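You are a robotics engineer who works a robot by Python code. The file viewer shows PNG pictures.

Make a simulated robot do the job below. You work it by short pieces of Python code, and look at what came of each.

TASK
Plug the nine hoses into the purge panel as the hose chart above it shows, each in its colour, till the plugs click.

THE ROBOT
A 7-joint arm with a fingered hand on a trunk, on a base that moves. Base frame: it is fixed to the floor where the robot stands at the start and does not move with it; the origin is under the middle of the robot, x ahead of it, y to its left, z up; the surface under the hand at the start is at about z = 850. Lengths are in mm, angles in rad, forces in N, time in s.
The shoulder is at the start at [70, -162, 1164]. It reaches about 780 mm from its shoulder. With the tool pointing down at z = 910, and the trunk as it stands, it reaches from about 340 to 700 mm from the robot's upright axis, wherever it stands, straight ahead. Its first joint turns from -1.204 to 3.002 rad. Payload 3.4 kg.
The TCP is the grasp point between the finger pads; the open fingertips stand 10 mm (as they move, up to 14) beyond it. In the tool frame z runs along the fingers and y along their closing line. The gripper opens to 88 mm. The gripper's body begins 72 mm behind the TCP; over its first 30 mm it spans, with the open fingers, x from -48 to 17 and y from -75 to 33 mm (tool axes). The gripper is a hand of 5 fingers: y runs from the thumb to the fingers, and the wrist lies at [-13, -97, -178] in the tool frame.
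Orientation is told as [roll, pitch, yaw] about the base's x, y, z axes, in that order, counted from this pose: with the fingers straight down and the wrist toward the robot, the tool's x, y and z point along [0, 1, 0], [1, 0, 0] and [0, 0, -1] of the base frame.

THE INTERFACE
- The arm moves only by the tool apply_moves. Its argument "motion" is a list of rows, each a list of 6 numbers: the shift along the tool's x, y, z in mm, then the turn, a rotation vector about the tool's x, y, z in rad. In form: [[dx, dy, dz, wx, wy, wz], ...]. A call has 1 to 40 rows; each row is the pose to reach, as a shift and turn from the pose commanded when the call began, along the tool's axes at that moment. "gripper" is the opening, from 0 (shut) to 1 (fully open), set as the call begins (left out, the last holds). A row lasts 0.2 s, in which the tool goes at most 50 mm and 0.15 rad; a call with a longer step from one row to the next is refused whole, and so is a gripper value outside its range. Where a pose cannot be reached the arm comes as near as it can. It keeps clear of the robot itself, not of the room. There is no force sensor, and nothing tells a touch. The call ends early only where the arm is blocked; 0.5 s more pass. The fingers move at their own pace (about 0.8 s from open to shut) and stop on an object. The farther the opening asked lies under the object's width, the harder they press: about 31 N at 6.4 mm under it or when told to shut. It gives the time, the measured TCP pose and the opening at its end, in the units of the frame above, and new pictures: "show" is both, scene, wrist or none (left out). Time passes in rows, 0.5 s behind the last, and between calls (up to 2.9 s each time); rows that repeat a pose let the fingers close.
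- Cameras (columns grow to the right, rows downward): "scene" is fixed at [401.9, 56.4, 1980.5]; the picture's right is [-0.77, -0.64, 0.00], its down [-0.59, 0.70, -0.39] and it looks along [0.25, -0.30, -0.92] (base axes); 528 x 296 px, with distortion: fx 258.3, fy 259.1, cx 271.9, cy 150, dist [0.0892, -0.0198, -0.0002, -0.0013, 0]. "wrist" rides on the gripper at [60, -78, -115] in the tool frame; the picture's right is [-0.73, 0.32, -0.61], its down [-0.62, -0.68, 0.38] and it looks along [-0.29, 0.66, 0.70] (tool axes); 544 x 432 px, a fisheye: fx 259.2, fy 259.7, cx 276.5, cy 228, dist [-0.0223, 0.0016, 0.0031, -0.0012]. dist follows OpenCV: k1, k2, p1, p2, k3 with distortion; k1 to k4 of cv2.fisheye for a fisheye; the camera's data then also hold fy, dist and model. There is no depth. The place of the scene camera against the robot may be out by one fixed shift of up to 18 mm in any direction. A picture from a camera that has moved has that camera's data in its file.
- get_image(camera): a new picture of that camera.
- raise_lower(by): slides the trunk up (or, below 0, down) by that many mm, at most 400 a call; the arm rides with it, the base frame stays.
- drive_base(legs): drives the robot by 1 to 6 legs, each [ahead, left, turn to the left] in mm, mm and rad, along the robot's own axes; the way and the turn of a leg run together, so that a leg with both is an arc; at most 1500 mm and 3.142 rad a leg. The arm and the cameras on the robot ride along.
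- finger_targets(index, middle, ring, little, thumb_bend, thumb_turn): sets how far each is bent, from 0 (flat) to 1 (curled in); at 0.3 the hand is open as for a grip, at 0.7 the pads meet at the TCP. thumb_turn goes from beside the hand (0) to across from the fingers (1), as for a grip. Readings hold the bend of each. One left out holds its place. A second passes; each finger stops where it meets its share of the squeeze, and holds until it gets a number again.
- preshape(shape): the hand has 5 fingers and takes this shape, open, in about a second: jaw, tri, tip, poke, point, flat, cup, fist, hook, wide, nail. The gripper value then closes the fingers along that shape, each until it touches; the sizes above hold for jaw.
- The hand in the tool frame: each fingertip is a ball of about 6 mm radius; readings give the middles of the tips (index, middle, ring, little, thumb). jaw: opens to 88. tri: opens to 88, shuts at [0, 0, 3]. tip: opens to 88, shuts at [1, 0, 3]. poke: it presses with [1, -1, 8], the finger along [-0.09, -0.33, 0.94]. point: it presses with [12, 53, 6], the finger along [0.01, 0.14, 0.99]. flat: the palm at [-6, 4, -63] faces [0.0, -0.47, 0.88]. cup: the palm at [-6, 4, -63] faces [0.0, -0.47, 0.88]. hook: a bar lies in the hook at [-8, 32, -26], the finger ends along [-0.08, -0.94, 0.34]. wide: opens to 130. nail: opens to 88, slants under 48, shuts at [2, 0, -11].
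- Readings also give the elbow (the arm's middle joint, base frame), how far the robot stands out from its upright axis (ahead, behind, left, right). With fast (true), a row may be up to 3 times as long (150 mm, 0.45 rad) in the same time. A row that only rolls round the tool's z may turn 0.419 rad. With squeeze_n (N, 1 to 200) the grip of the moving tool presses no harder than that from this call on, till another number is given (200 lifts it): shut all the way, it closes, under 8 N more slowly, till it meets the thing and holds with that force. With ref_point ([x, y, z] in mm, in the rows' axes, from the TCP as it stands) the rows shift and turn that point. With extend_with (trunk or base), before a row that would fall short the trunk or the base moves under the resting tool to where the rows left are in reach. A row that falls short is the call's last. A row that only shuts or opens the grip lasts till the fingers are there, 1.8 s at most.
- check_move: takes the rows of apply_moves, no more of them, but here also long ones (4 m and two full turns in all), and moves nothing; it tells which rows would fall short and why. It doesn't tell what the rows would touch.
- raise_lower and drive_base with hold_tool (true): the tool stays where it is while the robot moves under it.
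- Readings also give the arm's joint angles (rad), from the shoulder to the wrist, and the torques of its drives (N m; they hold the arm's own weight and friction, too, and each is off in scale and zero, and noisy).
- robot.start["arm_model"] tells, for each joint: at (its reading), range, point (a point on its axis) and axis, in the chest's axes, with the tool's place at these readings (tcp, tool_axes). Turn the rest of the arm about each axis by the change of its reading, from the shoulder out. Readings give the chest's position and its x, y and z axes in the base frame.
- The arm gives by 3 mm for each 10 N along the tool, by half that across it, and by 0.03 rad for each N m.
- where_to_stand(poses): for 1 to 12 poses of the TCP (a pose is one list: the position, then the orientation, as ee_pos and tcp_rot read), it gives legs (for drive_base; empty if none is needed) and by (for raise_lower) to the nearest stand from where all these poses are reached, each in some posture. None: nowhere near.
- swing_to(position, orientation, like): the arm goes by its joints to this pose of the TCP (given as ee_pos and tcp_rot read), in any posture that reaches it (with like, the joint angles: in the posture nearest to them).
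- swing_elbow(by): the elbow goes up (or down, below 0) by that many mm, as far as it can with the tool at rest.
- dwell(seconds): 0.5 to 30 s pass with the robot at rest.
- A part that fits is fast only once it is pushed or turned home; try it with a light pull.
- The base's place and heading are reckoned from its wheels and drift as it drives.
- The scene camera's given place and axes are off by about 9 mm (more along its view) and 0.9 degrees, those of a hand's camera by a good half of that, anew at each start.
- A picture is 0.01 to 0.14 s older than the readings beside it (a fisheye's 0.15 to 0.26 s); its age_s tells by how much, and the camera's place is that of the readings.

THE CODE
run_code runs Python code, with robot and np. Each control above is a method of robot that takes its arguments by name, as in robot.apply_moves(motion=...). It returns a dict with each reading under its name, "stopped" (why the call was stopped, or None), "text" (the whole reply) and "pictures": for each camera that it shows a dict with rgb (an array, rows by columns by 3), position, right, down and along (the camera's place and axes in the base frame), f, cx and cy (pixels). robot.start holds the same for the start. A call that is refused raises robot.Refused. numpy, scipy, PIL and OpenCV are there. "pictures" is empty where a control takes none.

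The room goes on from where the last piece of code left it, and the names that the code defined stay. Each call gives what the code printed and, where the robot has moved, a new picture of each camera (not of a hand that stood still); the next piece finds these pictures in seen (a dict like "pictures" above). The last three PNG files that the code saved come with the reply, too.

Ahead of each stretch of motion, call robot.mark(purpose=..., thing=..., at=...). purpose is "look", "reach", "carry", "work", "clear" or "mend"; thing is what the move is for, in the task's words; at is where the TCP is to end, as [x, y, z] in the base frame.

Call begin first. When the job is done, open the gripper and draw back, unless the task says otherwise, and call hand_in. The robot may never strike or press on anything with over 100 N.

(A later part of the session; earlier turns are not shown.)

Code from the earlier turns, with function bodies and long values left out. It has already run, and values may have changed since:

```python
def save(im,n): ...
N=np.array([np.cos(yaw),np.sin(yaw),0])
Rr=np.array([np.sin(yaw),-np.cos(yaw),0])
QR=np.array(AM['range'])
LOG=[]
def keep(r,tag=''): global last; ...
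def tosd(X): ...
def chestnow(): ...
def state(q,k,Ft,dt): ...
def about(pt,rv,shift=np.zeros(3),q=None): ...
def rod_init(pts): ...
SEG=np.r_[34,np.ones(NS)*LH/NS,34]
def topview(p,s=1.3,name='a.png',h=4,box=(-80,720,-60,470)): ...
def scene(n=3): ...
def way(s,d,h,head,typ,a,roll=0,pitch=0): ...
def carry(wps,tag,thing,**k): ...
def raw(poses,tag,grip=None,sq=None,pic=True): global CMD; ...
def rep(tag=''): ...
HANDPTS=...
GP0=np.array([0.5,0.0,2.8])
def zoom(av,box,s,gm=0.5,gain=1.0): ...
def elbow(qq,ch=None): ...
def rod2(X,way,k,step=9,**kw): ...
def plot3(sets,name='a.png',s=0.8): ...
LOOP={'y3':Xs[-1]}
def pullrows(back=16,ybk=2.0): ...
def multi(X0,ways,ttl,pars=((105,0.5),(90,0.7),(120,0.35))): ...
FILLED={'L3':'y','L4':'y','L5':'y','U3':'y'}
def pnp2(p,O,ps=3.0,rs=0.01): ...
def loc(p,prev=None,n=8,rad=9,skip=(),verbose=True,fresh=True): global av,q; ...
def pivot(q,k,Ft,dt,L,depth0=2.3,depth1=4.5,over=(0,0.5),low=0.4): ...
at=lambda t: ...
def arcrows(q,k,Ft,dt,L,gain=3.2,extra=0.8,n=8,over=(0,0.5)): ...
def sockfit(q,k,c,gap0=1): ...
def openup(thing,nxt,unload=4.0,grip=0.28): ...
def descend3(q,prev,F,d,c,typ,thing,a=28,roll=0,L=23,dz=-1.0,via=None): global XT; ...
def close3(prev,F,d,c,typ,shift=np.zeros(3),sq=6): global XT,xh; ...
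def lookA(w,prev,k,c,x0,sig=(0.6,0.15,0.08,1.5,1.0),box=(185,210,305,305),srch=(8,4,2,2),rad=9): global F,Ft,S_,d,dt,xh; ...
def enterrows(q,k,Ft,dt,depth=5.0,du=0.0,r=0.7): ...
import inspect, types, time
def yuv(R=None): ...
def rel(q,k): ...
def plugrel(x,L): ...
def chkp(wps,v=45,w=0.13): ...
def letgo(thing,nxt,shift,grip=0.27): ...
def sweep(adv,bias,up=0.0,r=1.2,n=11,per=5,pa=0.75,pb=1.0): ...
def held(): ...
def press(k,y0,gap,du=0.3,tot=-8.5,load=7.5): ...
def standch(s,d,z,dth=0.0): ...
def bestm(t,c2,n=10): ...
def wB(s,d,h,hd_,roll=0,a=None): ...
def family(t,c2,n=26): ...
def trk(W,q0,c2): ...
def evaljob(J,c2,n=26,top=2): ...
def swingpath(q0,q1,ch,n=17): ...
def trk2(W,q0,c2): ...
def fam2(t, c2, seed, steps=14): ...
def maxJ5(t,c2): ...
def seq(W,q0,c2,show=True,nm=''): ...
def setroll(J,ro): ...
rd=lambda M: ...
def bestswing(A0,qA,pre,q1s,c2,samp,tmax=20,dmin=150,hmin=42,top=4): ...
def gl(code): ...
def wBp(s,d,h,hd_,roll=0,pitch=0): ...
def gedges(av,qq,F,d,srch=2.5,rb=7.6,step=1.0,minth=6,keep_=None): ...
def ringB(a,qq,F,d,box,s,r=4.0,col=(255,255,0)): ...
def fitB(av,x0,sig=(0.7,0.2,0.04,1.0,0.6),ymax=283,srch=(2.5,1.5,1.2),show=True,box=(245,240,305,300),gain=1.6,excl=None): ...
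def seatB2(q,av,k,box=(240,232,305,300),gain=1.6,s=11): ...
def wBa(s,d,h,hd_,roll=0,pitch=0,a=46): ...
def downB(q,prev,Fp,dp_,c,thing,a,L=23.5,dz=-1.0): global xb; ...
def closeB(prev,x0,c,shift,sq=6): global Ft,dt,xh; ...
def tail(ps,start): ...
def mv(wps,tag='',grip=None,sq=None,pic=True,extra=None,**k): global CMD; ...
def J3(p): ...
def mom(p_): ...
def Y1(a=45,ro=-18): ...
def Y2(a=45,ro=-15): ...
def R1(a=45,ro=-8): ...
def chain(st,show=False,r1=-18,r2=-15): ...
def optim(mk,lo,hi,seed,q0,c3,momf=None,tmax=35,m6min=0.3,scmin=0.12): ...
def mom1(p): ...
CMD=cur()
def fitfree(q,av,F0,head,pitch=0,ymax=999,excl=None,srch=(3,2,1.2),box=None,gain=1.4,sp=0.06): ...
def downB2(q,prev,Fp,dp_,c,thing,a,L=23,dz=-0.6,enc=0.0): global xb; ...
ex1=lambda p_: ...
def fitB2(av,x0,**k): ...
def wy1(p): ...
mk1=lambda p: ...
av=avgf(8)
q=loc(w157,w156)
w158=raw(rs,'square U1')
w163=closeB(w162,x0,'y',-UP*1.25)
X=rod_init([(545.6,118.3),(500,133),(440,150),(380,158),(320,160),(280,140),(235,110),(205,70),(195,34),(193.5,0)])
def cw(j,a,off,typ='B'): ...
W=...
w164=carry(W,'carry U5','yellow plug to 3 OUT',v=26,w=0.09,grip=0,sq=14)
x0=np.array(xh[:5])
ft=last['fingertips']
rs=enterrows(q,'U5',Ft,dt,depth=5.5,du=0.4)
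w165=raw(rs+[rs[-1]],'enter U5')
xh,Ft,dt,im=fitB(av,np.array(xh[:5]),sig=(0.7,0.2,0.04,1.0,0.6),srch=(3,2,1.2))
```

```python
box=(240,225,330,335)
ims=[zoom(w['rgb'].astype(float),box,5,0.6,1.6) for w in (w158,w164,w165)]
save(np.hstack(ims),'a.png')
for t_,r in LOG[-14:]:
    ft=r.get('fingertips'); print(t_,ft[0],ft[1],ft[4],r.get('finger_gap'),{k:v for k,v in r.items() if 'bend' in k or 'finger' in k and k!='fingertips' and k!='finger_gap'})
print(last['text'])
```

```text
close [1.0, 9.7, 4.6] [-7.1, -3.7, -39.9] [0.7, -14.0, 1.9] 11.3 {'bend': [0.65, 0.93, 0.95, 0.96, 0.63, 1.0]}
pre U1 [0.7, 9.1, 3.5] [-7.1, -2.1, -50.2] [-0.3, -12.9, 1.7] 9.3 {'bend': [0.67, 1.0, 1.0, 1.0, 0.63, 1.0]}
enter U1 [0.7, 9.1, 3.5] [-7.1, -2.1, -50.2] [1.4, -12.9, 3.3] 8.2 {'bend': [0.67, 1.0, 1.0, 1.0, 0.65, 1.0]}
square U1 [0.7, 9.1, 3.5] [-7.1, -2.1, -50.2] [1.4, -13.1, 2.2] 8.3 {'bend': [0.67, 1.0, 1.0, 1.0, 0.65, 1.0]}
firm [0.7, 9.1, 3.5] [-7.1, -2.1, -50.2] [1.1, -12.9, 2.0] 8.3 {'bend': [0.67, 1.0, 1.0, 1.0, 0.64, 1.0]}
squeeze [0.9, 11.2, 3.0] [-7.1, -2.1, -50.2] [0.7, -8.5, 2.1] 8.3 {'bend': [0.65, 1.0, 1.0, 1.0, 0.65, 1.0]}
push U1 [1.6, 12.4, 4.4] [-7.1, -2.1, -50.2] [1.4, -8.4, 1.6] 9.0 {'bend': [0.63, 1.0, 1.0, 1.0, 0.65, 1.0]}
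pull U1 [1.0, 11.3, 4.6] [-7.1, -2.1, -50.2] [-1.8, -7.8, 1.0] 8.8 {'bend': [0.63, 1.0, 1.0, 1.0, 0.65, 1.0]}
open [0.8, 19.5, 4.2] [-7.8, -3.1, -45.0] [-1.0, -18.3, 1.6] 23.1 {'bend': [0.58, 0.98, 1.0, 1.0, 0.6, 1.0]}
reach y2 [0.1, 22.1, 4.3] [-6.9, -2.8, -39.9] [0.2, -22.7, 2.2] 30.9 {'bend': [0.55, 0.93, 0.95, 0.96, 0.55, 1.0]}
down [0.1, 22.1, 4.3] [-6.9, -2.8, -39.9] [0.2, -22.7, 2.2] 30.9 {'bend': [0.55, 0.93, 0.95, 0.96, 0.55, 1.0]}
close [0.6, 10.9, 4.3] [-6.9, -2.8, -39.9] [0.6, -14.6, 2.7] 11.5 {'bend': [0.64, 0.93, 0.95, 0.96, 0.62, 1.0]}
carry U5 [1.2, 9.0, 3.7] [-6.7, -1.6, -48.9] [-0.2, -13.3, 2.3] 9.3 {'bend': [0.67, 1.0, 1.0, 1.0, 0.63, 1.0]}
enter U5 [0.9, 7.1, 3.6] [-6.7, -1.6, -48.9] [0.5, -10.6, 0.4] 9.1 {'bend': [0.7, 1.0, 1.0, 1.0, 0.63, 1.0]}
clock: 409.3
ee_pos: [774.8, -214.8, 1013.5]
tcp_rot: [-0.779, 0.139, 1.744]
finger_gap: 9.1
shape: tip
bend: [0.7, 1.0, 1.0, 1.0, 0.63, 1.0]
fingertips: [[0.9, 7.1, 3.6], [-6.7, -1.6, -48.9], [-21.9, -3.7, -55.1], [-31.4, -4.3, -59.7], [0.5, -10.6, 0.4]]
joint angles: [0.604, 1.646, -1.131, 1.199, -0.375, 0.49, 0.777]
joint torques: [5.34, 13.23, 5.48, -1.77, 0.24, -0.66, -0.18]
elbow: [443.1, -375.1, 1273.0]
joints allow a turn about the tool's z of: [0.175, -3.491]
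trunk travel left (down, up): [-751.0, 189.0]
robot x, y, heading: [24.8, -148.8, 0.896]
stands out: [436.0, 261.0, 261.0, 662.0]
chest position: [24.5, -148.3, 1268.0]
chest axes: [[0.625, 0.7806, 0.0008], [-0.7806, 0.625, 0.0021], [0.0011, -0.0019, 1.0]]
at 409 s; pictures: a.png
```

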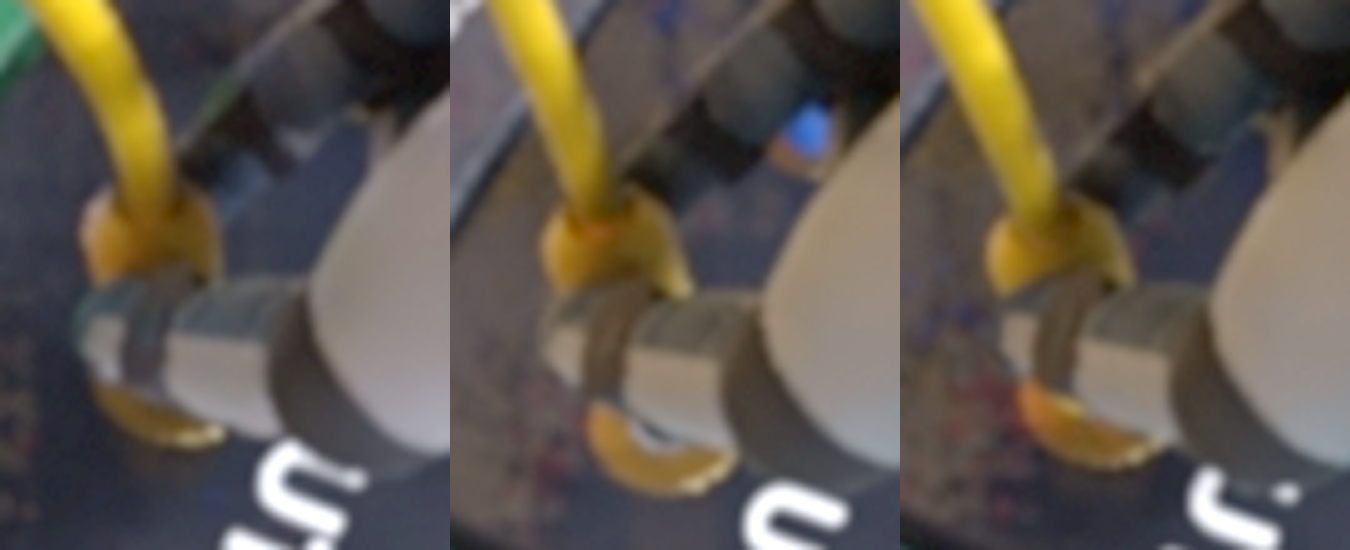

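```python
for i,(t_,r) in enumerate(LOG):
    ft=r.get('fingertips')
    if ft is None or i<60: continue
    sep=ft[0][1]-ft[4][1]
    if sep<27: print(i,t_[:14].ljust(14),ft[0],ft[4],'sep %.1f'%sep,r.get('finger_gap'),r['bend'][0],r['bend'][4])
```

```text
60 pre L5         [2.1, 0.8, 3.1] [-6.0, -2.1, 1.8] sep 2.9 0.1 0.71 0.7
63 close          [-0.1, 11.6, 3.6] [0.4, -14.2, 3.0] sep 25.8 7.2 0.62 0.65
64 lift y3        [1.0, 10.1, 4.4] [0.1, -12.7, 2.2] sep 22.8 7.8 0.64 0.65
65 up y3          [0.9, 3.9, 1.8] [0.5, -6.0, 1.2] sep 9.9 6.7 0.71 0.66
66 pre L5         [1.5, 3.3, 2.4] [0.4, -6.5, 1.7] sep 9.8 0.4 0.7 0.69
67 setdown y3     [2.6, 3.4, 3.6] [0.9, -6.8, 1.8] sep 10.2 0.4 0.71 0.69
70 narrow         [0.4, 12.3, 1.4] [-0.3, -10.1, 1.5] sep 22.4 19.8 0.66 0.63
71 close          [1.6, 12.1, 3.8] [-0.1, -10.9, 2.1] sep 23.0 13.6 0.64 0.65
72 middle         [1.6, 12.1, 3.8] [-0.1, -10.9, 2.1] sep 23.0 7.8 0.64 0.65
73 pre L5         [1.6, 12.1, 3.8] [1.1, -11.8, 2.1] sep 23.9 7.8 0.64 0.64
74 near L5        [1.6, 12.1, 3.8] [1.1, -11.8, 2.1] sep 23.9 7.8 0.64 0.64
75 enter L5       [1.6, 12.1, 3.8] [2.1, -10.2, 2.4] sep 22.3 7.7 0.64 0.64
76 push L5        [0.4, 15.1, 2.7] [7.7, -3.8, -1.5] sep 18.9 14.4 0.61 0.67
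77 unload         [0.4, 15.1, 2.7] [6.9, -3.5, -0.2] sep 18.6 14.1 0.61 0.67
79 pinch L5       [1.1, 10.3, 3.6] [0.6, -13.0, 1.3] sep 23.3 11.3 0.66 0.64
80 squeeze L5     [1.1, 10.3, 3.6] [1.4, -10.2, 1.7] sep 20.5 8.7 0.66 0.64
81 push L5        [-0.1, 13.8, 2.9] [5.1, -7.1, -0.9] sep 20.9 11.1 0.63 0.65
82 push2 L5       [1.0, 13.7, 3.0] [0.7, -7.0, -0.3] sep 20.7 11.8 0.63 0.65
83 pull L5        [1.0, 13.7, 3.0] [-3.1, -7.4, 1.3] sep 21.1 11.7 0.63 0.65
89 close          [0.2, 12.4, 5.2] [1.5, -12.7, 4.0] sep 25.1 5.6 0.62 0.66
90 pre U3         [1.9, 8.7, 4.3] [2.3, -10.7, 1.7] sep 19.4 8.0 0.66 0.65
91 near U3        [1.9, 8.7, 4.3] [2.3, -10.7, 1.7] sep 19.4 8.0 0.66 0.65
92 pivot U3       [1.9, 8.7, 4.3] [0.6, -11.2, 2.1] sep 19.9 8.0 0.66 0.66
93 squeeze        [1.6, 7.7, 2.9] [2.2, -8.7, 1.5] sep 16.4 6.6 0.67 0.66
94 push U3        [0.3, 11.4, 3.6] [1.6, -5.2, -0.2] sep 16.6 7.3 0.64 0.66
95 press U3       [-0.2, 10.9, 2.8] [-0.3, -5.2, 0.2] sep 16.1 7.7 0.64 0.66
96 pull U3        [-0.2, 10.9, 2.8] [3.8, -5.7, 0.1] sep 16.6 8.1 0.65 0.66
100 close          [1.9, 10.8, 4.3] [2.1, -11.7, 2.7] sep 22.5 9.3 0.65 0.66
101 pull b1        [0.0, 11.2, 3.4] [2.1, -11.7, 2.7] sep 22.9 9.3 0.64 0.65
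102 pre U4         [1.5, 9.5, 3.4] [2.6, -10.9, 2.0] sep 20.4 10.2 0.67 0.66
103 near U4        [1.5, 9.5, 3.4] [2.6, -10.9, 2.0] sep 20.4 10.2 0.67 0.66
104 pivot U4       [1.5, 9.5, 3.4] [2.6, -10.9, 2.0] sep 20.4 10.2 0.67 0.66
105 hook U4        [1.5, 9.5, 3.4] [2.6, -10.9, 2.0] sep 20.4 10.3 0.67 0.66
106 arc U4         [1.5, 9.5, 3.4] [1.4, -10.6, 2.1] sep 20.1 9.3 0.66 0.66
107 squeeze        [1.5, 9.5, 3.4] [1.8, -8.2, 2.4] sep 17.7 6.2 0.67 0.67
108 push U4        [0.0, 12.0, 2.7] [0.4, -4.7, 1.3] sep 16.7 7.6 0.63 0.68
109 pull U4        [0.0, 12.0, 2.7] [4.8, -4.8, 1.2] sep 16.8 7.7 0.64 0.68
113 close          [1.3, 11.8, 2.9] [-0.1, -10.8, 1.8] sep 22.6 11.6 0.64 0.66
114 pre L1         [0.0, 11.8, 4.0] [-0.1, -10.4, 2.8] sep 22.2 10.2 0.63 0.67
115 enter L1       [0.9, 11.0, 3.2] [0.1, -8.8, 1.6] sep 19.8 10.3 0.65 0.66
116 squeeze        [-0.7, 12.2, 3.4] [0.4, -6.2, 1.0] sep 18.4 7.4 0.64 0.68
117 push L1        [-0.5, 14.1, 3.2] [-5.0, -3.8, -0.1] sep 17.9 9.3 0.62 0.68
118 push2 L1       [-0.2, 16.0, 3.2] [-6.0, -1.0, 0.2] sep 17.0 10.7 0.6 0.69
119 unload         [-0.2, 16.0, 3.2] [-3.6, -2.1, -0.8] sep 18.1 11.4 0.61 0.69
121 close          [-0.2, 11.1, 4.0] [-0.2, -12.0, 2.9] sep 23.1 8.6 0.64 0.66
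122 squeeze        [1.7, 0.0, 0.1] [-3.3, 3.8, -3.1] sep -3.8 6.2 0.72 0.7
124 close          [1.7, 10.2, 3.1] [-0.2, -12.4, 1.6] sep 22.6 11.3 0.65 0.64
125 firm           [1.7, 10.2, 3.1] [-0.3, -11.5, 1.8] sep 21.7 8.5 0.66 0.65
126 squeeze        [-0.2, 12.2, 4.1] [-0.8, -8.0, 0.5] sep 20.2 7.6 0.63 0.66
127 push L1        [0.3, 14.5, 4.1] [-2.8, -6.2, 0.5] sep 20.7 9.4 0.62 0.67
128 push2 L1       [0.2, 15.5, 3.8] [-1.2, -6.2, 0.3] sep 21.7 9.6 0.61 0.67
129 pull L1        [0.3, 13.8, 2.2] [2.5, -7.2, 1.2] sep 21.0 9.8 0.62 0.67
134 close          [0.4, 10.6, 3.0] [0.5, -12.6, 3.1] sep 23.2 9.8 0.65 0.65
135 pre L2         [0.3, 11.1, 3.9] [1.7, -11.1, 1.9] sep 22.2 10.2 0.65 0.65
136 enter L2       [1.1, 9.7, 2.3] [-0.5, -12.3, 3.1] sep 22.0 10.3 0.65 0.65
137 firm           [1.1, 9.7, 2.3] [0.6, -11.3, 2.1] sep 21.0 8.4 0.66 0.65
138 squeeze        [0.0, 12.0, 4.1] [0.4, -8.0, 2.4] sep 20.0 7.9 0.64 0.66
139 push L2        [0.3, 13.5, 4.6] [-1.0, -6.4, 0.7] sep 19.9 8.9 0.61 0.67
140 pull L2        [-0.1, 13.4, 3.2] [2.6, -6.8, 0.7] sep 20.2 9.8 0.63 0.67
145 close          [1.2, 10.2, 3.5] [0.1, -14.1, 3.1] sep 24.3 11.3 0.66 0.64
146 pre L0         [1.1, 10.4, 3.9] [2.7, -13.1, 3.2] sep 23.5 7.9 0.65 0.65
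147 enter L0       [-0.4, 10.3, 3.9] [1.3, -12.8, 3.5] sep 23.1 7.2 0.65 0.65
148 square L0      [1.2, 9.6, 2.8] [1.0, -12.5, 1.5] sep 22.1 9.7 0.66 0.64
149 firm           [0.6, 8.7, 3.4] [1.0, -12.5, 1.5] sep 21.2 8.6 0.66 0.64
150 squeeze        [0.0, 12.0, 4.0] [0.8, -8.6, 1.2] sep 20.6 7.4 0.64 0.65
151 push L0        [0.0, 15.1, 3.3] [-0.4, -6.2, 0.3] sep 21.3 9.3 0.6 0.67
152 pull L0        [-0.1, 14.0, 3.6] [2.1, -6.5, 0.8] sep 20.5 10.1 0.62 0.66
159 close          [1.5, 10.1, 3.2] [-0.2, -14.4, 3.1] sep 24.5 10.7 0.66 0.64
160 pre U0         [1.7, 8.9, 2.8] [0.0, -13.5, 2.3] sep 22.4 9.2 0.67 0.63
161 enter U0       [2.2, 9.1, 4.6] [1.1, -10.5, 2.0] sep 19.6 8.8 0.66 0.63
162 square U0      [2.5, 9.8, 4.5] [1.1, -10.5, 2.0] sep 20.3 8.9 0.66 0.63
163 firm           [2.5, 9.8, 4.5] [1.6, -10.3, 0.8] sep 20.1 9.3 0.66 0.63
164 squeeze        [0.8, 11.7, 4.0] [1.2, -9.2, 1.3] sep 20.9 8.4 0.65 0.64
165 push U0        [1.2, 13.2, 4.8] [1.7, -6.6, -0.2] sep 19.8 9.3 0.62 0.66
166 pull U0        [-0.1, 13.0, 3.1] [0.2, -6.7, 1.0] sep 19.7 10.2 0.63 0.66
170 close          [1.2, 10.1, 3.6] [0.0, -14.4, 2.9] sep 24.5 10.6 0.65 0.64
172 close          [1.4, 10.8, 4.3] [0.2, -11.9, 2.8] sep 22.7 7.2 0.64 0.66
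173 pre U2         [3.7, -6.3, -0.4] [-6.0, 4.7, 0.2] sep -11.0 0.0 0.73 0.7
177 close          [0.1, 11.3, 3.5] [0.0, -12.9, 3.0] sep 24.2 10.2 0.65 0.65
178 lift           [0.7, 11.3, 2.8] [-0.1, -12.3, 2.3] sep 23.6 9.6 0.65 0.65
179 pre U2         [0.7, 11.3, 2.8] [1.0, -12.3, 0.6] sep 23.6 9.4 0.66 0.65
180 enter U2       [0.7, 11.3, 2.8] [3.7, -11.0, 1.8] sep 22.3 9.4 0.66 0.65
181 square U2      [0.7, 11.3, 2.8] [2.0, -10.9, 2.1] sep 22.2 9.0 0.65 0.65
182 firm           [1.8, 9.6, 2.9] [-0.4, -10.4, 1.9] sep 20.0 8.5 0.65 0.65
183 squeeze        [0.3, 12.3, 2.2] [0.3, -8.3, 1.4] sep 20.6 9.2 0.64 0.66
184 push U2        [1.6, 14.9, 3.8] [2.3, -6.3, 1.1] sep 21.2 11.3 0.61 0.67
185 pull U2        [-0.2, 14.3, 2.6] [0.1, -6.1, 1.4] sep 20.4 10.6 0.62 0.67
186 push2 U2       [1.0, 13.6, 2.9] [2.1, -6.0, 0.4] sep 19.6 12.1 0.62 0.67
187 pull U2        [-0.2, 15.0, 3.2] [0.5, -4.7, -0.3] sep 19.7 10.6 0.61 0.67
194 close          [1.0, 9.7, 4.6] [0.7, -14.0, 1.9] sep 23.7 11.3 0.65 0.63
195 pre U1         [0.7, 9.1, 3.5] [-0.3, -12.9, 1.7] sep 22.0 9.3 0.67 0.63
196 enter U1       [0.7, 9.1, 3.5] [1.4, -12.9, 3.3] sep 22.0 8.2 0.67 0.65
197 square U1      [0.7, 9.1, 3.5] [1.4, -13.1, 2.2] sep 22.2 8.3 0.67 0.65
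198 firm           [0.7, 9.1, 3.5] [1.1, -12.9, 2.0] sep 22.0 8.3 0.67 0.64
199 squeeze        [0.9, 11.2, 3.0] [0.7, -8.5, 2.1] sep 19.7 8.3 0.65 0.65
200 push U1        [1.6, 12.4, 4.4] [1.4, -8.4, 1.6] sep 20.8 9.0 0.63 0.65
201 pull U1        [1.0, 11.3, 4.6] [-1.8, -7.8, 1.0] sep 19.1 8.8 0.63 0.65
205 close          [0.6, 10.9, 4.3] [0.6, -14.6, 2.7] sep 25.5 11.5 0.64 0.62
206 carry U5       [1.2, 9.0, 3.7] [-0.2, -13.3, 2.3] sep 22.3 9.3 0.67 0.63
207 enter U5       [0.9, 7.1, 3.6] [0.5, -10.6, 0.4] sep 17.7 9.1 0.7 0.63
at 409 s; pictures: none, as the robot has not moved
```

```python
def square(k,dy,du,adv,lean=0,tag=None,prev=None,typ='B'):
    yv,uv=yuv(); Pn=q['tp']+q['tR']@GP0
    ax=np.cross(CMD[1][:,2],N); ax=yv*np.sign(ax@yv); rs=[]
    for u,ur in zip((0.3,0.6,0.85,1,1),(0.1,0.35,0.75,1,1)):
        rs.append(about(Pn,ax*np.radians(lean)*ur,(uv*du+yv*dy)*u+N*adv*u**1.3,q))
    w=raw(rs,'square '+k); loc(w,prev,rad=6); rep(); rel(q,k); return w
w166=square('U5',-1.5,2.4,1.8,5.0,prev=w165)
x0=np.array(xh[:5]); x0[1]=np.radians(46); x0[2]=0.03
xh,Ft,dt,im=fitB(av,x0,sig=(0.7,0.15,0.04,1.0,0.6),srch=(3,2,1.2)); state(q,'U5',Ft,dt); save(im,'a.png')
```

```text
square U5 rows 5 stopped None err s,d,h [ 1.3  2.2 -2. ] [ 1.5  3.1 -2.1] gap 9.1 t 410.5
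loc 14 t1IN t1OUT t2IN tX tC tRI tTI tRO tHO tCHA tMBER U6 L6 L7 med 0.16 sg [0.14 0.36 0.15] err [ 8.1  7.5 -4. ]
     idx [0.9, 7.1, 3.6] thumb [0.5, -10.6, 0.4] F push,right,up [ 6.  -1.3 -0.1]
(y,out,u) index [ 8.2 31.1 -2.7] thumb [-9.4 33.4 -0.1] mid [-0.6 32.3 -1.4] centre [ 1.1 31.5 -1.8]
fitB y -3.4 tilt 51.1 yaw 2.8 len 23.1 drop 0.0 rb 8.20 41 0.18 [0.5 0.6 2.1 0.9 0.2]
U5 tip (right,out,up) [ 1.2 -5.5 -3. ] face [ 1.7  8.5 -2.4] dir deg right,up [-1.9 -2.3]
at 410 s; pictures: scene, wrist, a.png
```

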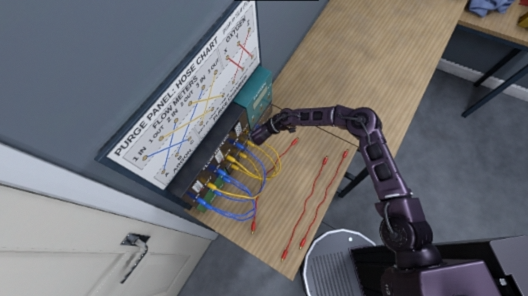

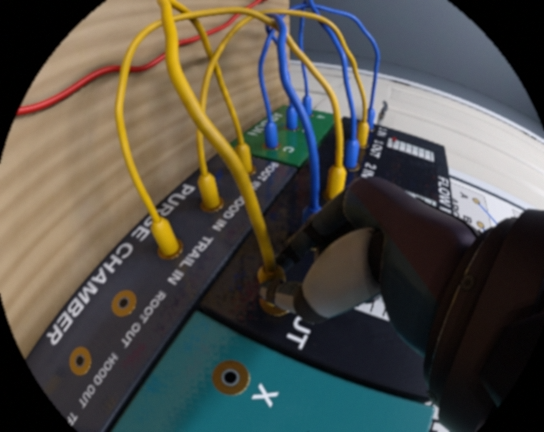

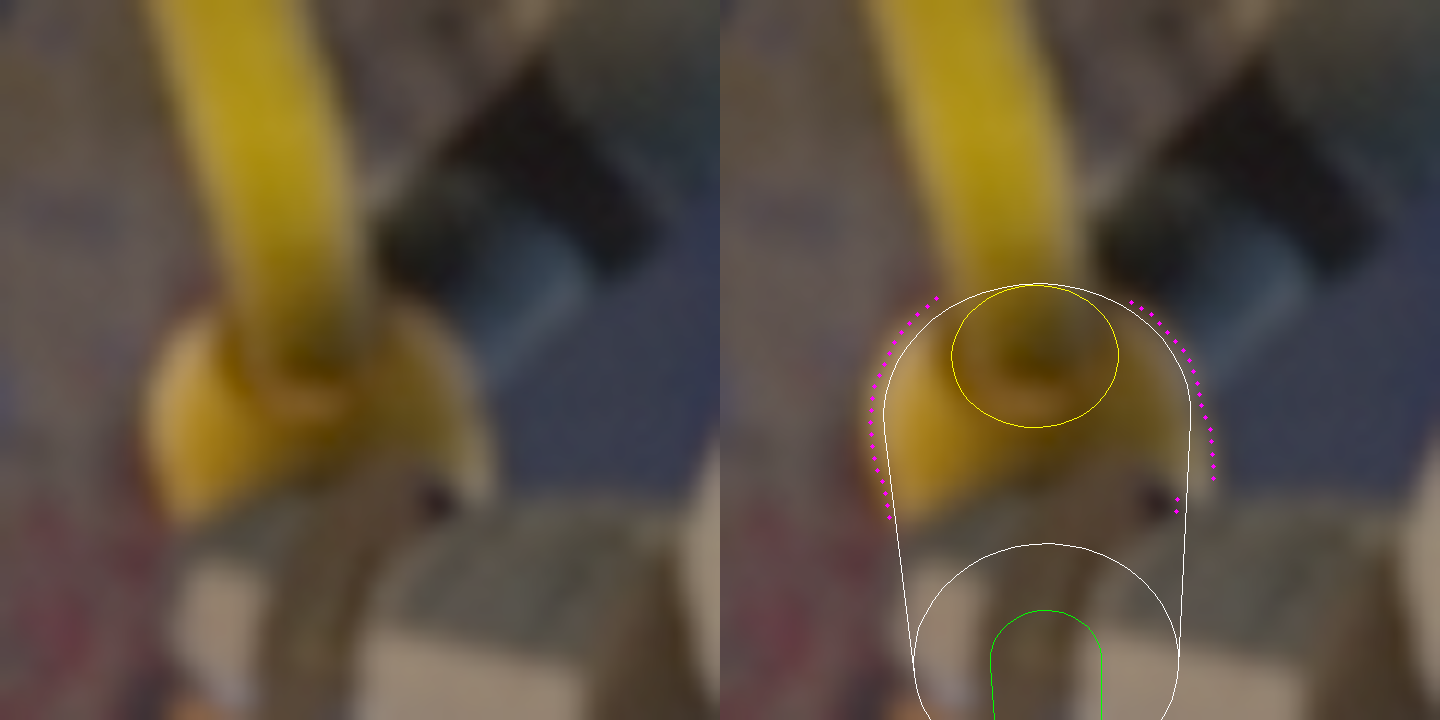

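```python
w167=press('U5',1.1,7.0,du=1.8,tot=-8)
if w167 is not None:
    loc(w167,w166,rad=8); rel(q,'U5'); save(seatB2(q,av,'U5'),'a.png')
```

```text
firm rows 4 stopped None err s,d,h [-1.   3.9 -1. ] None gap 8.7 t 411.7
     idx [1.9, 7.0, 3.3] thumb [0.5, -10.6, 0.4] F push,right,up [ 5.9 -3.2 -1.1]
squeeze rows 3 stopped None err s,d,h [-1.   4.3 -2. ] None gap 7.0 t 412.6
     idx [1.5, 7.8, 3.0] thumb [1.5, -9.0, 0.9] F push,right,up [ 7.7 -4.  -2.4]
push U5 rows 11 stopped None err s,d,h [-0.4  7.1 -1.2] [-0.7  8.7 -1.6] gap 7.7 t 415.0
     idx [1.0, 13.9, 4.0] thumb [3.1, -2.1, -0.7] F push,right,up [12.8 -5.3 -3.5]
loc 16 t1IN t1OUT t2IN tX tC tHI tTI tRO tHO tCHA tMBER tm1l! tdl U6 L6 L7 med 0.23 sg [0.11 0.28 0.13] err [ 5.3 11.9 -3.3]
(y,out,u) index [ 8.6 20.8 -0. ] thumb [-7.4 25.8  1.4] mid [ 0.6 23.3  0.7] centre [-5.3 21.4  1.1]
at 415 s; pictures: scene, wrist, a.png
```

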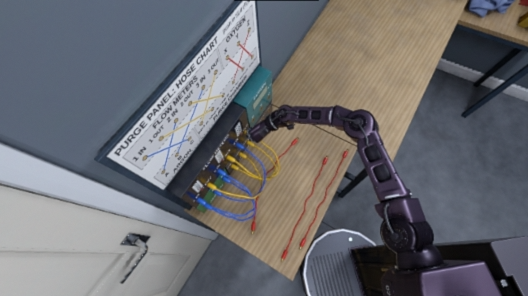

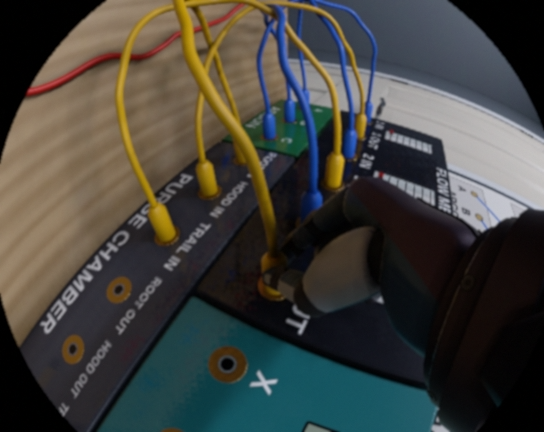

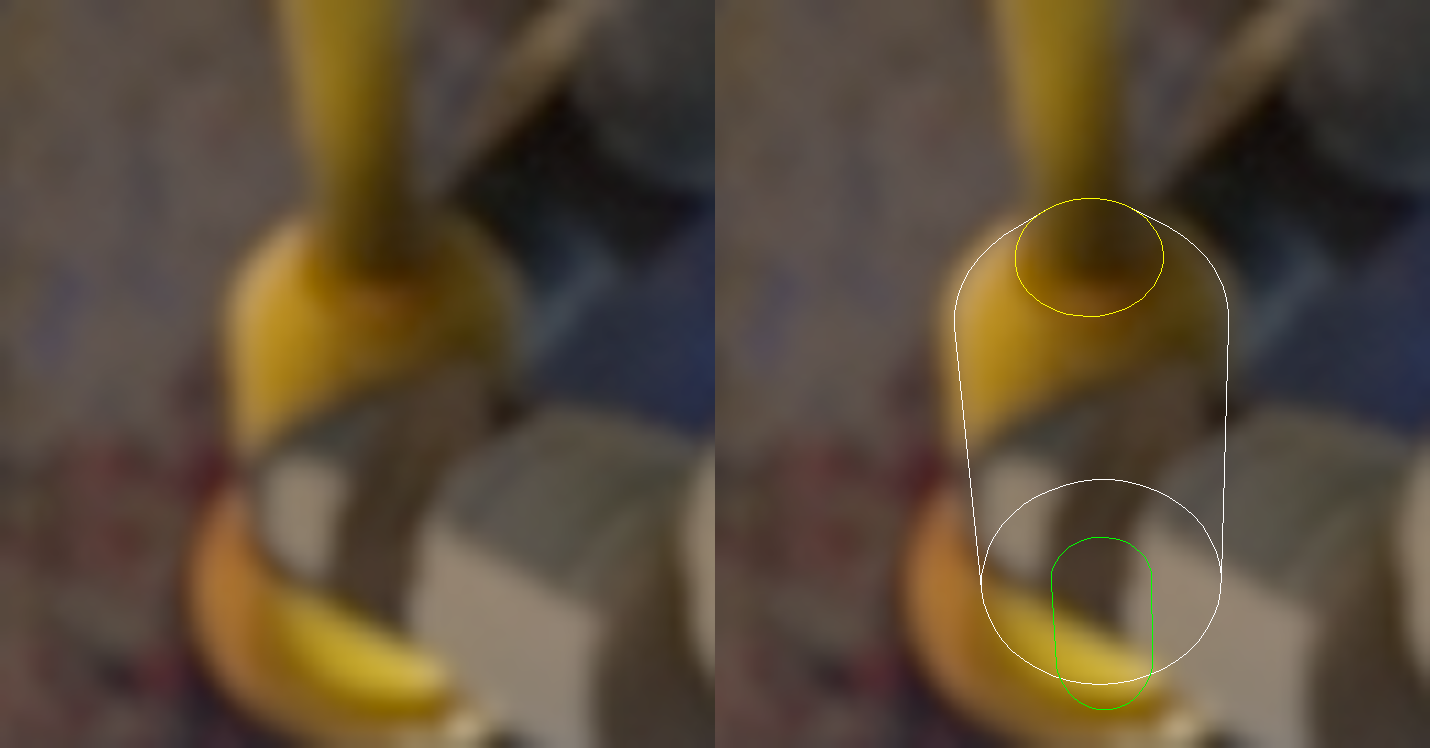

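```python
rs=pullrows(13.5,3.5); robot.mark(purpose='work',thing='light pull on yellow plug in 3 OUT',at=[float(a) for a in rs[-1][0]])
w168=raw(rs+[rs[-1]],'pull U5'); rep(); loc(w168,w167,rad=8); rel(q,'U5'); save(seatB2(q,av,'U5'),'a.png')
```

```text
pull U5 rows 4 stopped None err s,d,h [ 1.6 -2.8 -1.5] [ 2.2 -1.2 -3.1] gap 7.2 t 416.0
     idx [0.4, 13.5, 4.4] thumb [1.0, -3.3, 0.3] F push,right,up [-6.2 -1.8  0.7]
loc 16 t1IN t1OUT t2IN tX tC tHI tTI tRO tHO tCHA tMBER tm1l! tdl U6 L6 L7 med 0.23 sg [0.11 0.28 0.13] err [ 8.7  0.8 -4.1]
(y,out,u) index [ 8.3 22.4 -1.1] thumb [-8.4 26.1  1.1] mid [-0.  24.2 -0. ] centre [-5.1 23.8 -0.1]
at 416 s; pictures: scene, wrist, a.png
```

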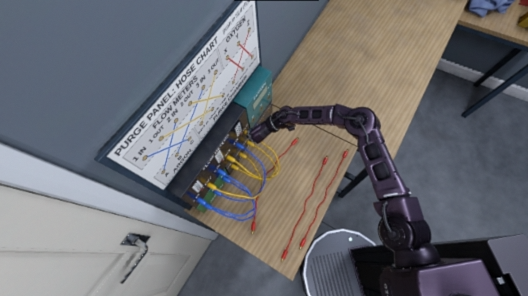

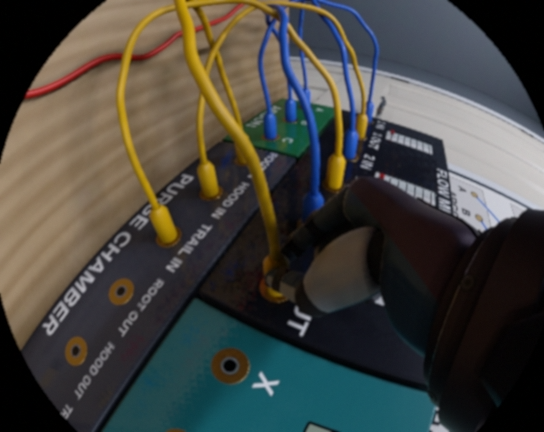

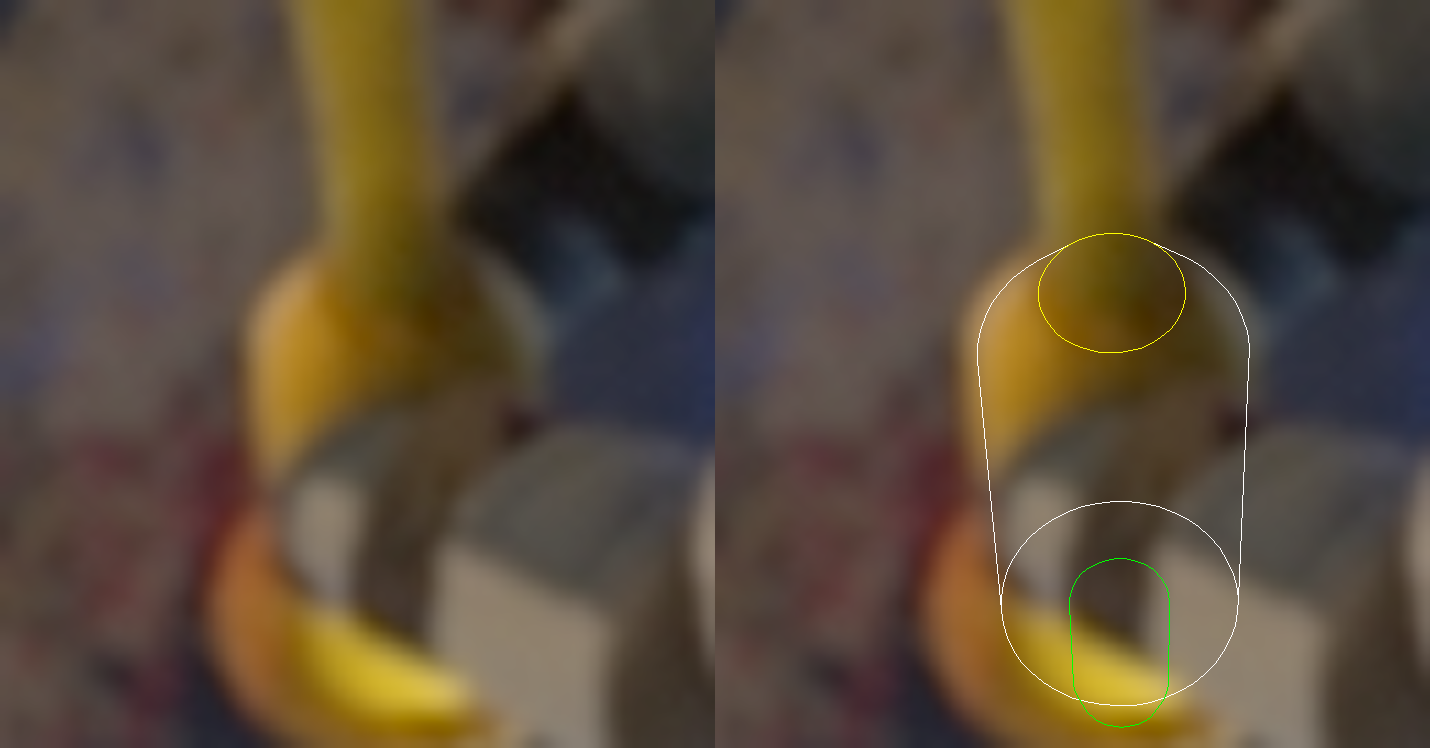

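```python
print(QR, N, Rr, tosd(chestnow()[0]), tosd(np.array(last['chest position'])))
print(HANDPTS.shape if hasattr(HANDPTS,'shape') else HANDPTS, type(LOOP))
```

```text
[[-1.152  2.967]
 [-0.401  2.566]
 [-2.566  2.566]
 [ 0.035  2.513]
 [-2.862  2.862]
 [-1.414  1.414]
 [-3.002  3.002]] [0.985 0.173 0.   ] [ 0.173 -0.985  0.   ] [115.885 751.897 418.533] [115.885 751.897 418.533]
(15, 3) <class 'dict'>
at 416 s; pictures: none, as the robot has not moved
```

```python
Xr1=rod_init([(466.6,178.8),(430,172),(380,162),(330,150),(290,143),(255,140),(200,148),(140,158),(90,180),(45,203),(15,218)])
Xr2=rod_init([(455,337),(420,338),(340,342),(280,353),(235,348),(190,360),(110,360),(60,367),(20,371),(-12,372)])
Xr3=rod_init([(530,403),(495,403),(400,407),(330,402),(280,411),(235,404),(190,413),(100,412),(62,413)])
ends=lambda s:[(s+3,85,72,-6,0),(s-1,48,58,0,0),(s,22,58,0,0)]
res={}
for nm,X0,pull,s_ in (('r1 direct',Xr1,[(445,174,7,-101),(447,172,40,-97)],387),
    ('r1 a',Xr1,[(445,174,7,-101),(455,182,40,-100),(520,250,60,-95),(460,170,90,-45)],387),
    ('r1 b',Xr1,[(445,174,7,-101),(455,185,35,-103),(540,290,50,-100),(470,200,90,-45)],387),
    ('r1 c',Xr1,[(445,174,7,-101),(455,185,35,-103),(600,300,50,-100),(500,220,90,-45)],387),
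    ('r1 d',Xr1,[(445,174,7,-101),(447,185,35,-103),(450,300,50,-100),(420,220,90,-45)],387),
    ('r2',Xr2,[(433,338,7,-88),(435,330,45,-85),(460,200,90,-40)],451.5),
    ('r3',Xr3,[(508,403,7,-90),(510,395,45,-85),(525,220,90,-40)],516)):
    res[nm]=multi(X0,[pull,[pull[-1]]+ends(s_)],nm,pars=((120,0.35),(90,0.7)))
plot3([(res[k][0][0][-1],c) for k,c in (('r1 direct',(200,200,200)),('r1 a',(255,0,0)),('r1 b',(255,128,0)),('r1 c',(255,0,255)),('r1 d',(128,0,0)),('r2',(0,160,0)),('r3',(0,0,255)))])
save(topview(scene(),1.6),'b.png')
```

```text
r1 direct 120 0.35 after pull (array([ 28., 207.,   8.]), 110) end (array([ 57., 216.,   8.]), 96) h behind [7. 6. 5. 5. 4. 4.]
r1 direct 90 0.7 after pull (array([ 32., 209.,   8.]), 115) end (array([ 32., 206.,   8.]), 109) h behind [7. 6. 5. 4. 4. 3.]
r1 a 120 0.35 after pull (array([ 82., 172.,   8.]), 68) end (array([ 67., 219.,   8.]), 92) h behind [7. 6. 5. 5. 4. 4.]
r1 a 90 0.7 after pull (array([100., 186.,   8.]), 88) end (array([ 97., 180.,   8.]), 72) h behind [7. 6. 5. 4. 4. 3.]
r1 b 120 0.35 after pull (array([103., 166.,   8.]), 59) end (array([ 72., 234.,   8.]), 95) h behind [7. 6. 5. 5. 4. 4.]
r1 b 90 0.7 after pull (array([122., 185.,   8.]), 84) end (array([120., 178.,   8.]), 63) h behind [7. 6. 5. 4. 4. 3.]
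r1 c 120 0.35 after pull (array([145., 164.,   8.]), 52) end (array([ 79., 254.,   8.]), 101) h behind [7. 6. 5. 5. 4. 4.]
r1 c 90 0.7 after pull (array([178., 191.,   8.]), 85) end (array([177., 182.,   8.]), 58) h behind [7. 6. 5. 4. 4. 3.]
r1 d 120 0.35 after pull (array([ 34., 186.,   8.]), 69) end (array([ 61., 225.,   8.]), 97) h behind [7. 6. 5. 5. 4. 4.]
r1 d 90 0.7 after pull (array([ 44., 195.,   8.]), 92) end (array([ 47., 195.,   8.]), 87) h behind [7. 6. 5. 4. 4. 3.]
r2 120 0.35 after pull (array([ 89., 369.,   8.]), 105) end (array([208., 351.,   8.]), 129) h behind [7. 6. 5. 5. 4. 4.]
r2 90 0.7 after pull (array([ 86., 365.,   8.]), 106) end (array([182., 332.,   8.]), 126) h behind [7. 6. 5. 4. 4. 3.]
r3 120 0.35 after pull (array([164., 414.,   8.]), 110) end (array([298., 372.,   8.]), 136) h behind [7. 6. 5. 5. 4. 4.]
r3 90 0.7 after pull (array([162., 411.,   8.]), 109) end (array([274., 357.,   8.]), 133) h behind [7. 6. 5. 4. 4. 3.]
at 416 s; pictures: a.png, b.png
```

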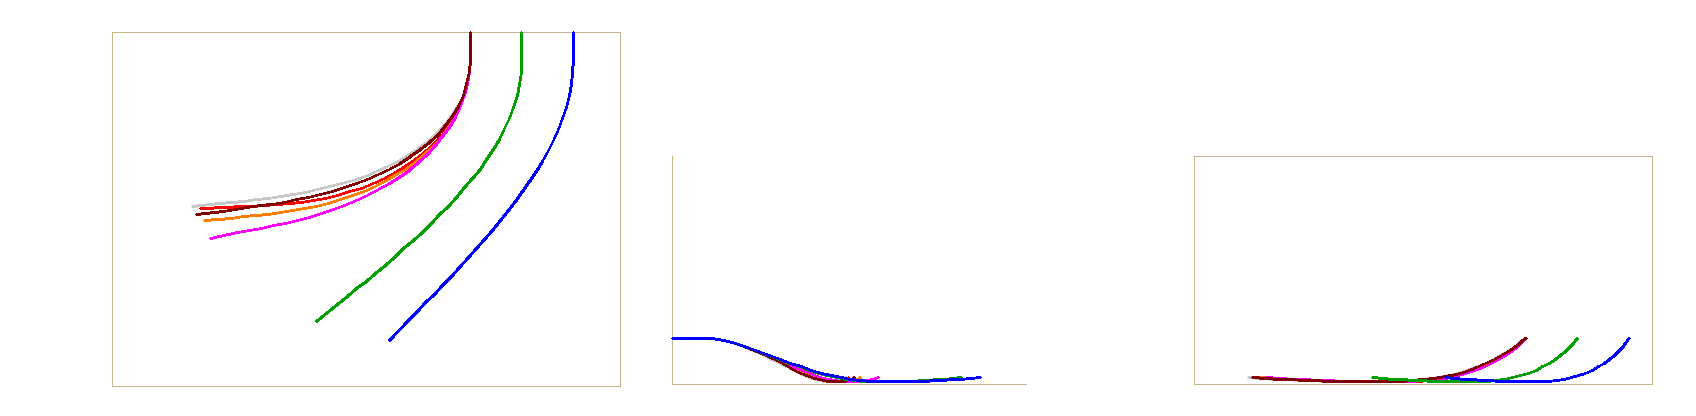

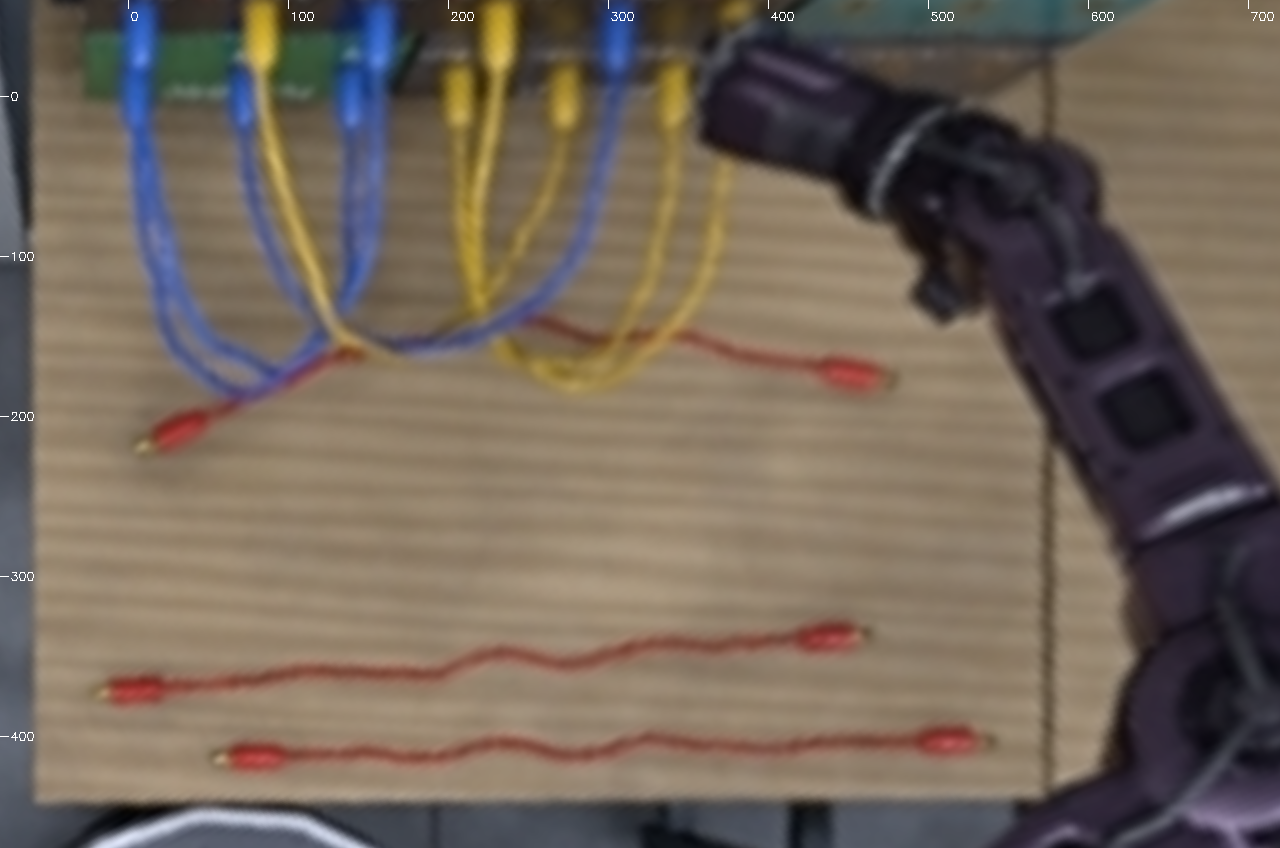

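```python
print({k:np.round(v).tolist() if not isinstance(v,dict) else v for k,v in LOOP.items()} if len(str(LOOP))<3000 else list(LOOP))
print(HANDPTS)
t0=time.time(); res={}
st=[(445,174,7,-101),(446,180,35,-98)]
for nm,mid in (('e',[(420,230,55,-45),(387,200,60,0)]),('f',[(400,280,55,-60),(370,250,60,0)]),('g',[(420,230,55,-45),(370,200,60,25)]),('h',[(380,260,50,-90),(350,260,60,-10)]),('i',[(440,170,45,-30),(400,130,45,20)]),('j',[(500,300,50,-80),(430,280,50,0)])):
    res[nm]=multi(Xr1,[st+mid,[mid[-1]]+ends(387)],nm,pars=((120,0.35),(90,0.7)))
print(time.time()-t0)
plot3([(res[k][j][0][-1],c) for j in (0,1) for k,c in zip('efghij',((200,200,200),(255,0,0),(255,128,0),(255,0,255),(128,0,0),(0,160,0)))])
```

```text
{'y3': [[193.0, 1.0, 163.0], [193.0, 35.0, 163.0], [193.0, 50.0, 162.0], [192.0, 65.0, 158.0], [190.0, 80.0, 152.0], [189.0, 93.0, 144.0], [188.0, 106.0, 136.0], [187.0, 118.0, 126.0], [188.0, 129.0, 115.0], [190.0, 139.0, 104.0], [193.0, 149.0, 92.0], [198.0, 157.0, 80.0], [204.0, 163.0, 68.0], [213.0, 168.0, 56.0], [224.0, 170.0, 45.0], [237.0, 170.0, 36.0], [250.0, 167.0, 29.0], [263.0, 161.0, 25.0], [276.0, 153.0, 23.0], [288.0, 143.0, 23.0], [298.0, 132.0, 26.0], [306.0, 119.0, 31.0], [312.0, 106.0, 36.0], [317.0, 93.0, 42.0], [320.0, 79.0, 48.0], [322.0, 64.0, 53.0], [322.0, 49.0, 57.0], [323.0, 34.0, 58.0], [323.0, 0.0, 58.0]], 'b1': [[64.0, 1.0, 58.0], [64.0, 35.0, 58.0], [65.0, 50.0, 57.0], [67.0, 66.0, 55.0], [70.0, 80.0, 53.0], [76.0, 95.0, 50.0], [82.0, 108.0, 48.0], [91.0, 121.0, 46.0], [101.0, 132.0, 44.0], [113.0, 143.0, 44.0], [125.0, 151.0, 46.0], [139.0, 158.0, 48.0], [153.0, 163.0, 53.0], [167.0, 165.0, 58.0], [181.0, 166.0, 65.0], [194.0, 164.0, 73.0], [206.0, 160.0, 82.0], [216.0, 154.0, 92.0], [226.0, 147.0, 102.0], [234.0, 139.0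, 112.0], [240.0, 129.0, 121.0], [246.0, 118.0, 131.0], [250.0, 106.0, 139.0], [253.0, 93.0, 147.0], [256.0, 79.0, 154.0], [257.0, 64.0, 159.0], [258.0, 49.0, 163.0], [258.0, 34.0, 164.0], [258.0, 0.0, 164.0]]}
[[   0.   20.    5.]
 [   0.  -20.    5.]
 [  20.   40.  -40.]
 [ -48.   40.  -30.]
 [ -48.    0.  -20.]
 [   0.  -50.  -50.]
 [  80. -100. -135.]
 [  75.  -65. -105.]
 [  50. -100. -110.]
 [ -13.  -50. -200.]
 [ -13. -140. -160.]
 [  35.  -97. -178.]
 [ -60.  -97. -178.]
 [  20.   30. -100.]
 [ -48.   30. -100.]]
e 120 0.35 after pull (array([ 41., 194.,   8.]), 62) end (array([ 71., 248.,   8.]), 103) h behind [7. 6. 5. 5. 4. 4.]
e 90 0.7 after pull (array([ 31., 206.,   8.]), 108) end (array([ 40., 202.,   8.]), 96) h behind [7. 6. 5. 4. 4. 3.]
f 120 0.35 after pull (array([ 40., 198.,   8.]), 52) end (array([ 83., 274.,   8.]), 109) h behind [7. 6. 5. 5. 4. 4.]
f 90 0.7 after pull (array([ 30., 204.,   8.]), 106) end (array([ 42., 202.,   8.]), 94) h behind [7. 6. 5. 4. 4. 3.]
g 120 0.35 after pull (array([ 58., 212.,   8.]), 60) end (array([ 83., 271.,   8.]), 108) h behind [7. 6. 5. 5. 4. 4.]
g 90 0.7 after pull (array([ 30., 203.,   8.]), 101) end (array([ 42., 203.,   8.]), 94) h behind [7. 6. 5. 4. 4. 3.]
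h 120 0.35 after pull (array([ 12., 190.,   8.]), 51) end (array([ 86., 279.,   8.]), 111) h behind [7. 6. 5. 5. 4. 4.]
h 90 0.7 after pull (array([ 24., 209.,   8.]), 118) end (array([ 38., 201.,   8.]), 97) h behind [7. 6. 5. 4. 4. 3.]
i 120 0.35 after pull (array([ 68., 208.,   8.]), 74) end (array([ 74., 245.,   8.]), 99) h behind [7. 6. 5. 5. 4. 4.]
i 90 0.7 after pull (array([ 38., 200.,   8.]), 98) end (array([ 42., 198.,   8.]), 92) h behind [7. 6. 5. 4. 4. 3.]
j 120 0.35 after pull (array([109., 197.,   8.]), 48) end (array([ 99., 297.,   8.]), 114) h behind [7. 6. 5. 5. 4. 4.]
j 90 0.7 after pull (array([ 94., 189.,   8.]), 79) end (array([ 92., 184.,   8.]), 65) h behind [7. 6. 5. 4. 4. 3.]
9.449899673461914
at 416 s; pictures: a.png
```

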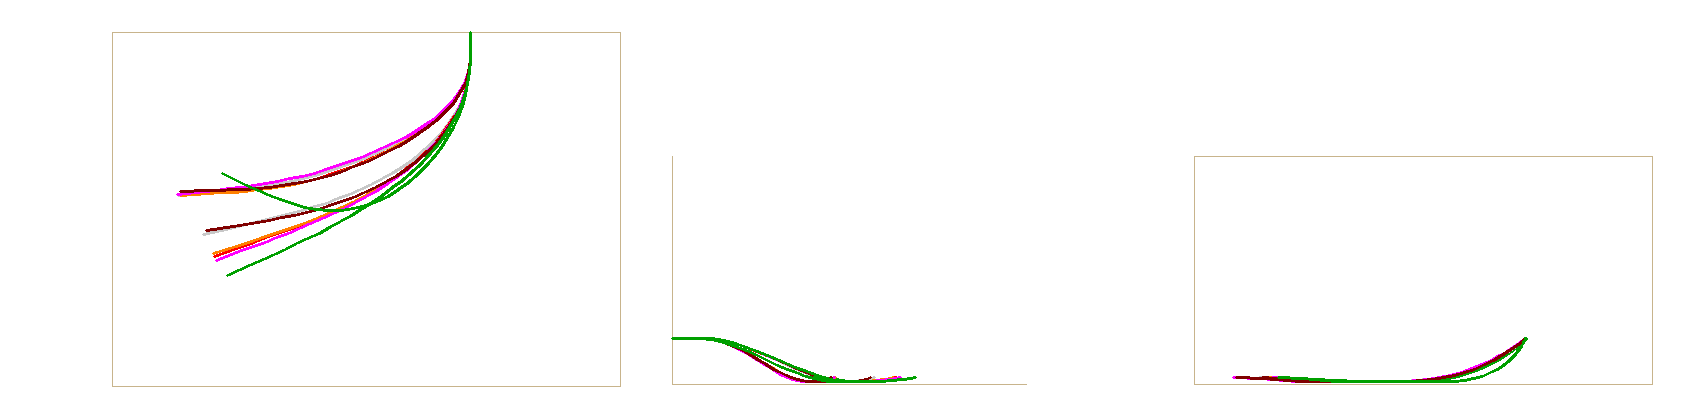

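```python
yv,uv=yuv(); sh=N*4+yv*3.5; c0,R0=CMD[0]+sh,CMD[1]; ret=(c0+uv*26-N*16,R0)
def low(s,ro,a=45): return [wBa(s+2,85,66,-3,ro,0,a),wBa(s-1,48,58,0,ro,0,a),wBa(s,14,58,0,ro,0,a)]
def lowret(s,ro,a=45): return wBa(s+3,42,88,0,ro,0,a)
def legsB(a=44,ro=-8):
    r1=[wBa(445,174,7,-101,0,0,a),wBa(446,180,35,-98,0,0,a),wBa(415,245,55,-55,0,0,a),wBa(382,215,60,0,ro,0,a)]+low(387,ro,a)
    r2=[wBa(433,338,7,-88,0,0,a),wBa(435,330,45,-85,0,0,a),wBa(455,200,80,-35,ro/2,0,a)]+low(451.5,ro,a)
    r3=[wBa(508,403,7,-90,0,0,a),wBa(510,395,45,-85,0,0,a),wBa(522,220,80,-35,ro/2,0,a)]+low(516,ro,a)
    return [('reach r1',[wBa(370,100,200,-25,-5,0,a),wBa(440,170,110,-92,0,0,a),wBa(445,174,50,-101,0,0,a),r1[0]]),('r1',r1[1:]),
            ('reach r2',[lowret(387,ro,a),wBa(420,180,130,-35,0,0,a),wBa(433,330,55,-88,0,0,a),r2[0]]),('r2',r2[1:]),
            ('reach r3',[lowret(451.5,ro,a),wBa(485,200,130,-35,0,0,a),wBa(508,395,55,-90,0,0,a),r3[0]]),('r3',r3[1:])]
def runlegs(legs,st,q0,P,show=True):
    c3=standch(*st); out=[]
    for nm,W in legs:
        sc,Q_,s_=trk([P]+W,np.array(q0,float),c3); out.append(round(float(sc),2))
        if show: print('  ',nm,out[-1],'step',round(float(s_),2),'|J6|',round(float(np.abs(Q_[:,5]).min()),2),'worst J',int(np.argmin(np.minimum(Q_-QR[:,0],QR[:,1]-Q_).min(0)))+1,Q_[-1].round(2),elbow(Q_[-1],c3))
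        if sc==-1: break
        q0=Q_[-1]; P=W[-1]
    return out,q0,P
zc=last['chest position'][2]; ch0=chestnow()
qr,_=trk2([(c0,R0),ret],last['joint angles'],ch0)
for st in ((116,752,zc),(116,752,zc+90),(116,752,zc+180)):
    c3=standch(*st); print(st); runlegs(legsB(),st,qr,(ret[0]+c3[0]-ch0[0],ret[1]))
```

```text
(116, 752, 1268.0)
   reach r1 0.22 step 0.14 |J6| 0.05 worst J 6 [ 0.63  1.45 -1.63  1.49  0.43 -1.15  1.5 ] [393. 366. 366.]
   r1 -1.0 step 9.0 |J6| 0.59 worst J 7 [ 1.29  1.41 -2.57  0.84 -2.27 -0.78  3.  ] [380. 353. 379.]
(116, 752, 1358.0)
   reach r1 0.21 step 0.27 |J6| 0.01 worst J 3 [ 0.77  1.13 -2.1   1.09  0.52 -0.93  1.74] [328. 344. 390.]
   r1 -1.0 step 9.0 |J6| 0.76 worst J 7 [ 0.71  1.09 -2.57  0.42 -1.73 -0.96  3.  ] [333. 355. 375.]
(116, 752, 1448.0)
   reach r1 -1.0 step 9.0 |J6| 0.21 worst J 5 [-0.59  1.16 -0.19  1.43  2.86  0.77 -1.99] [433. 446. 477.]
at 416 s; pictures: none, as the robot has not moved
```

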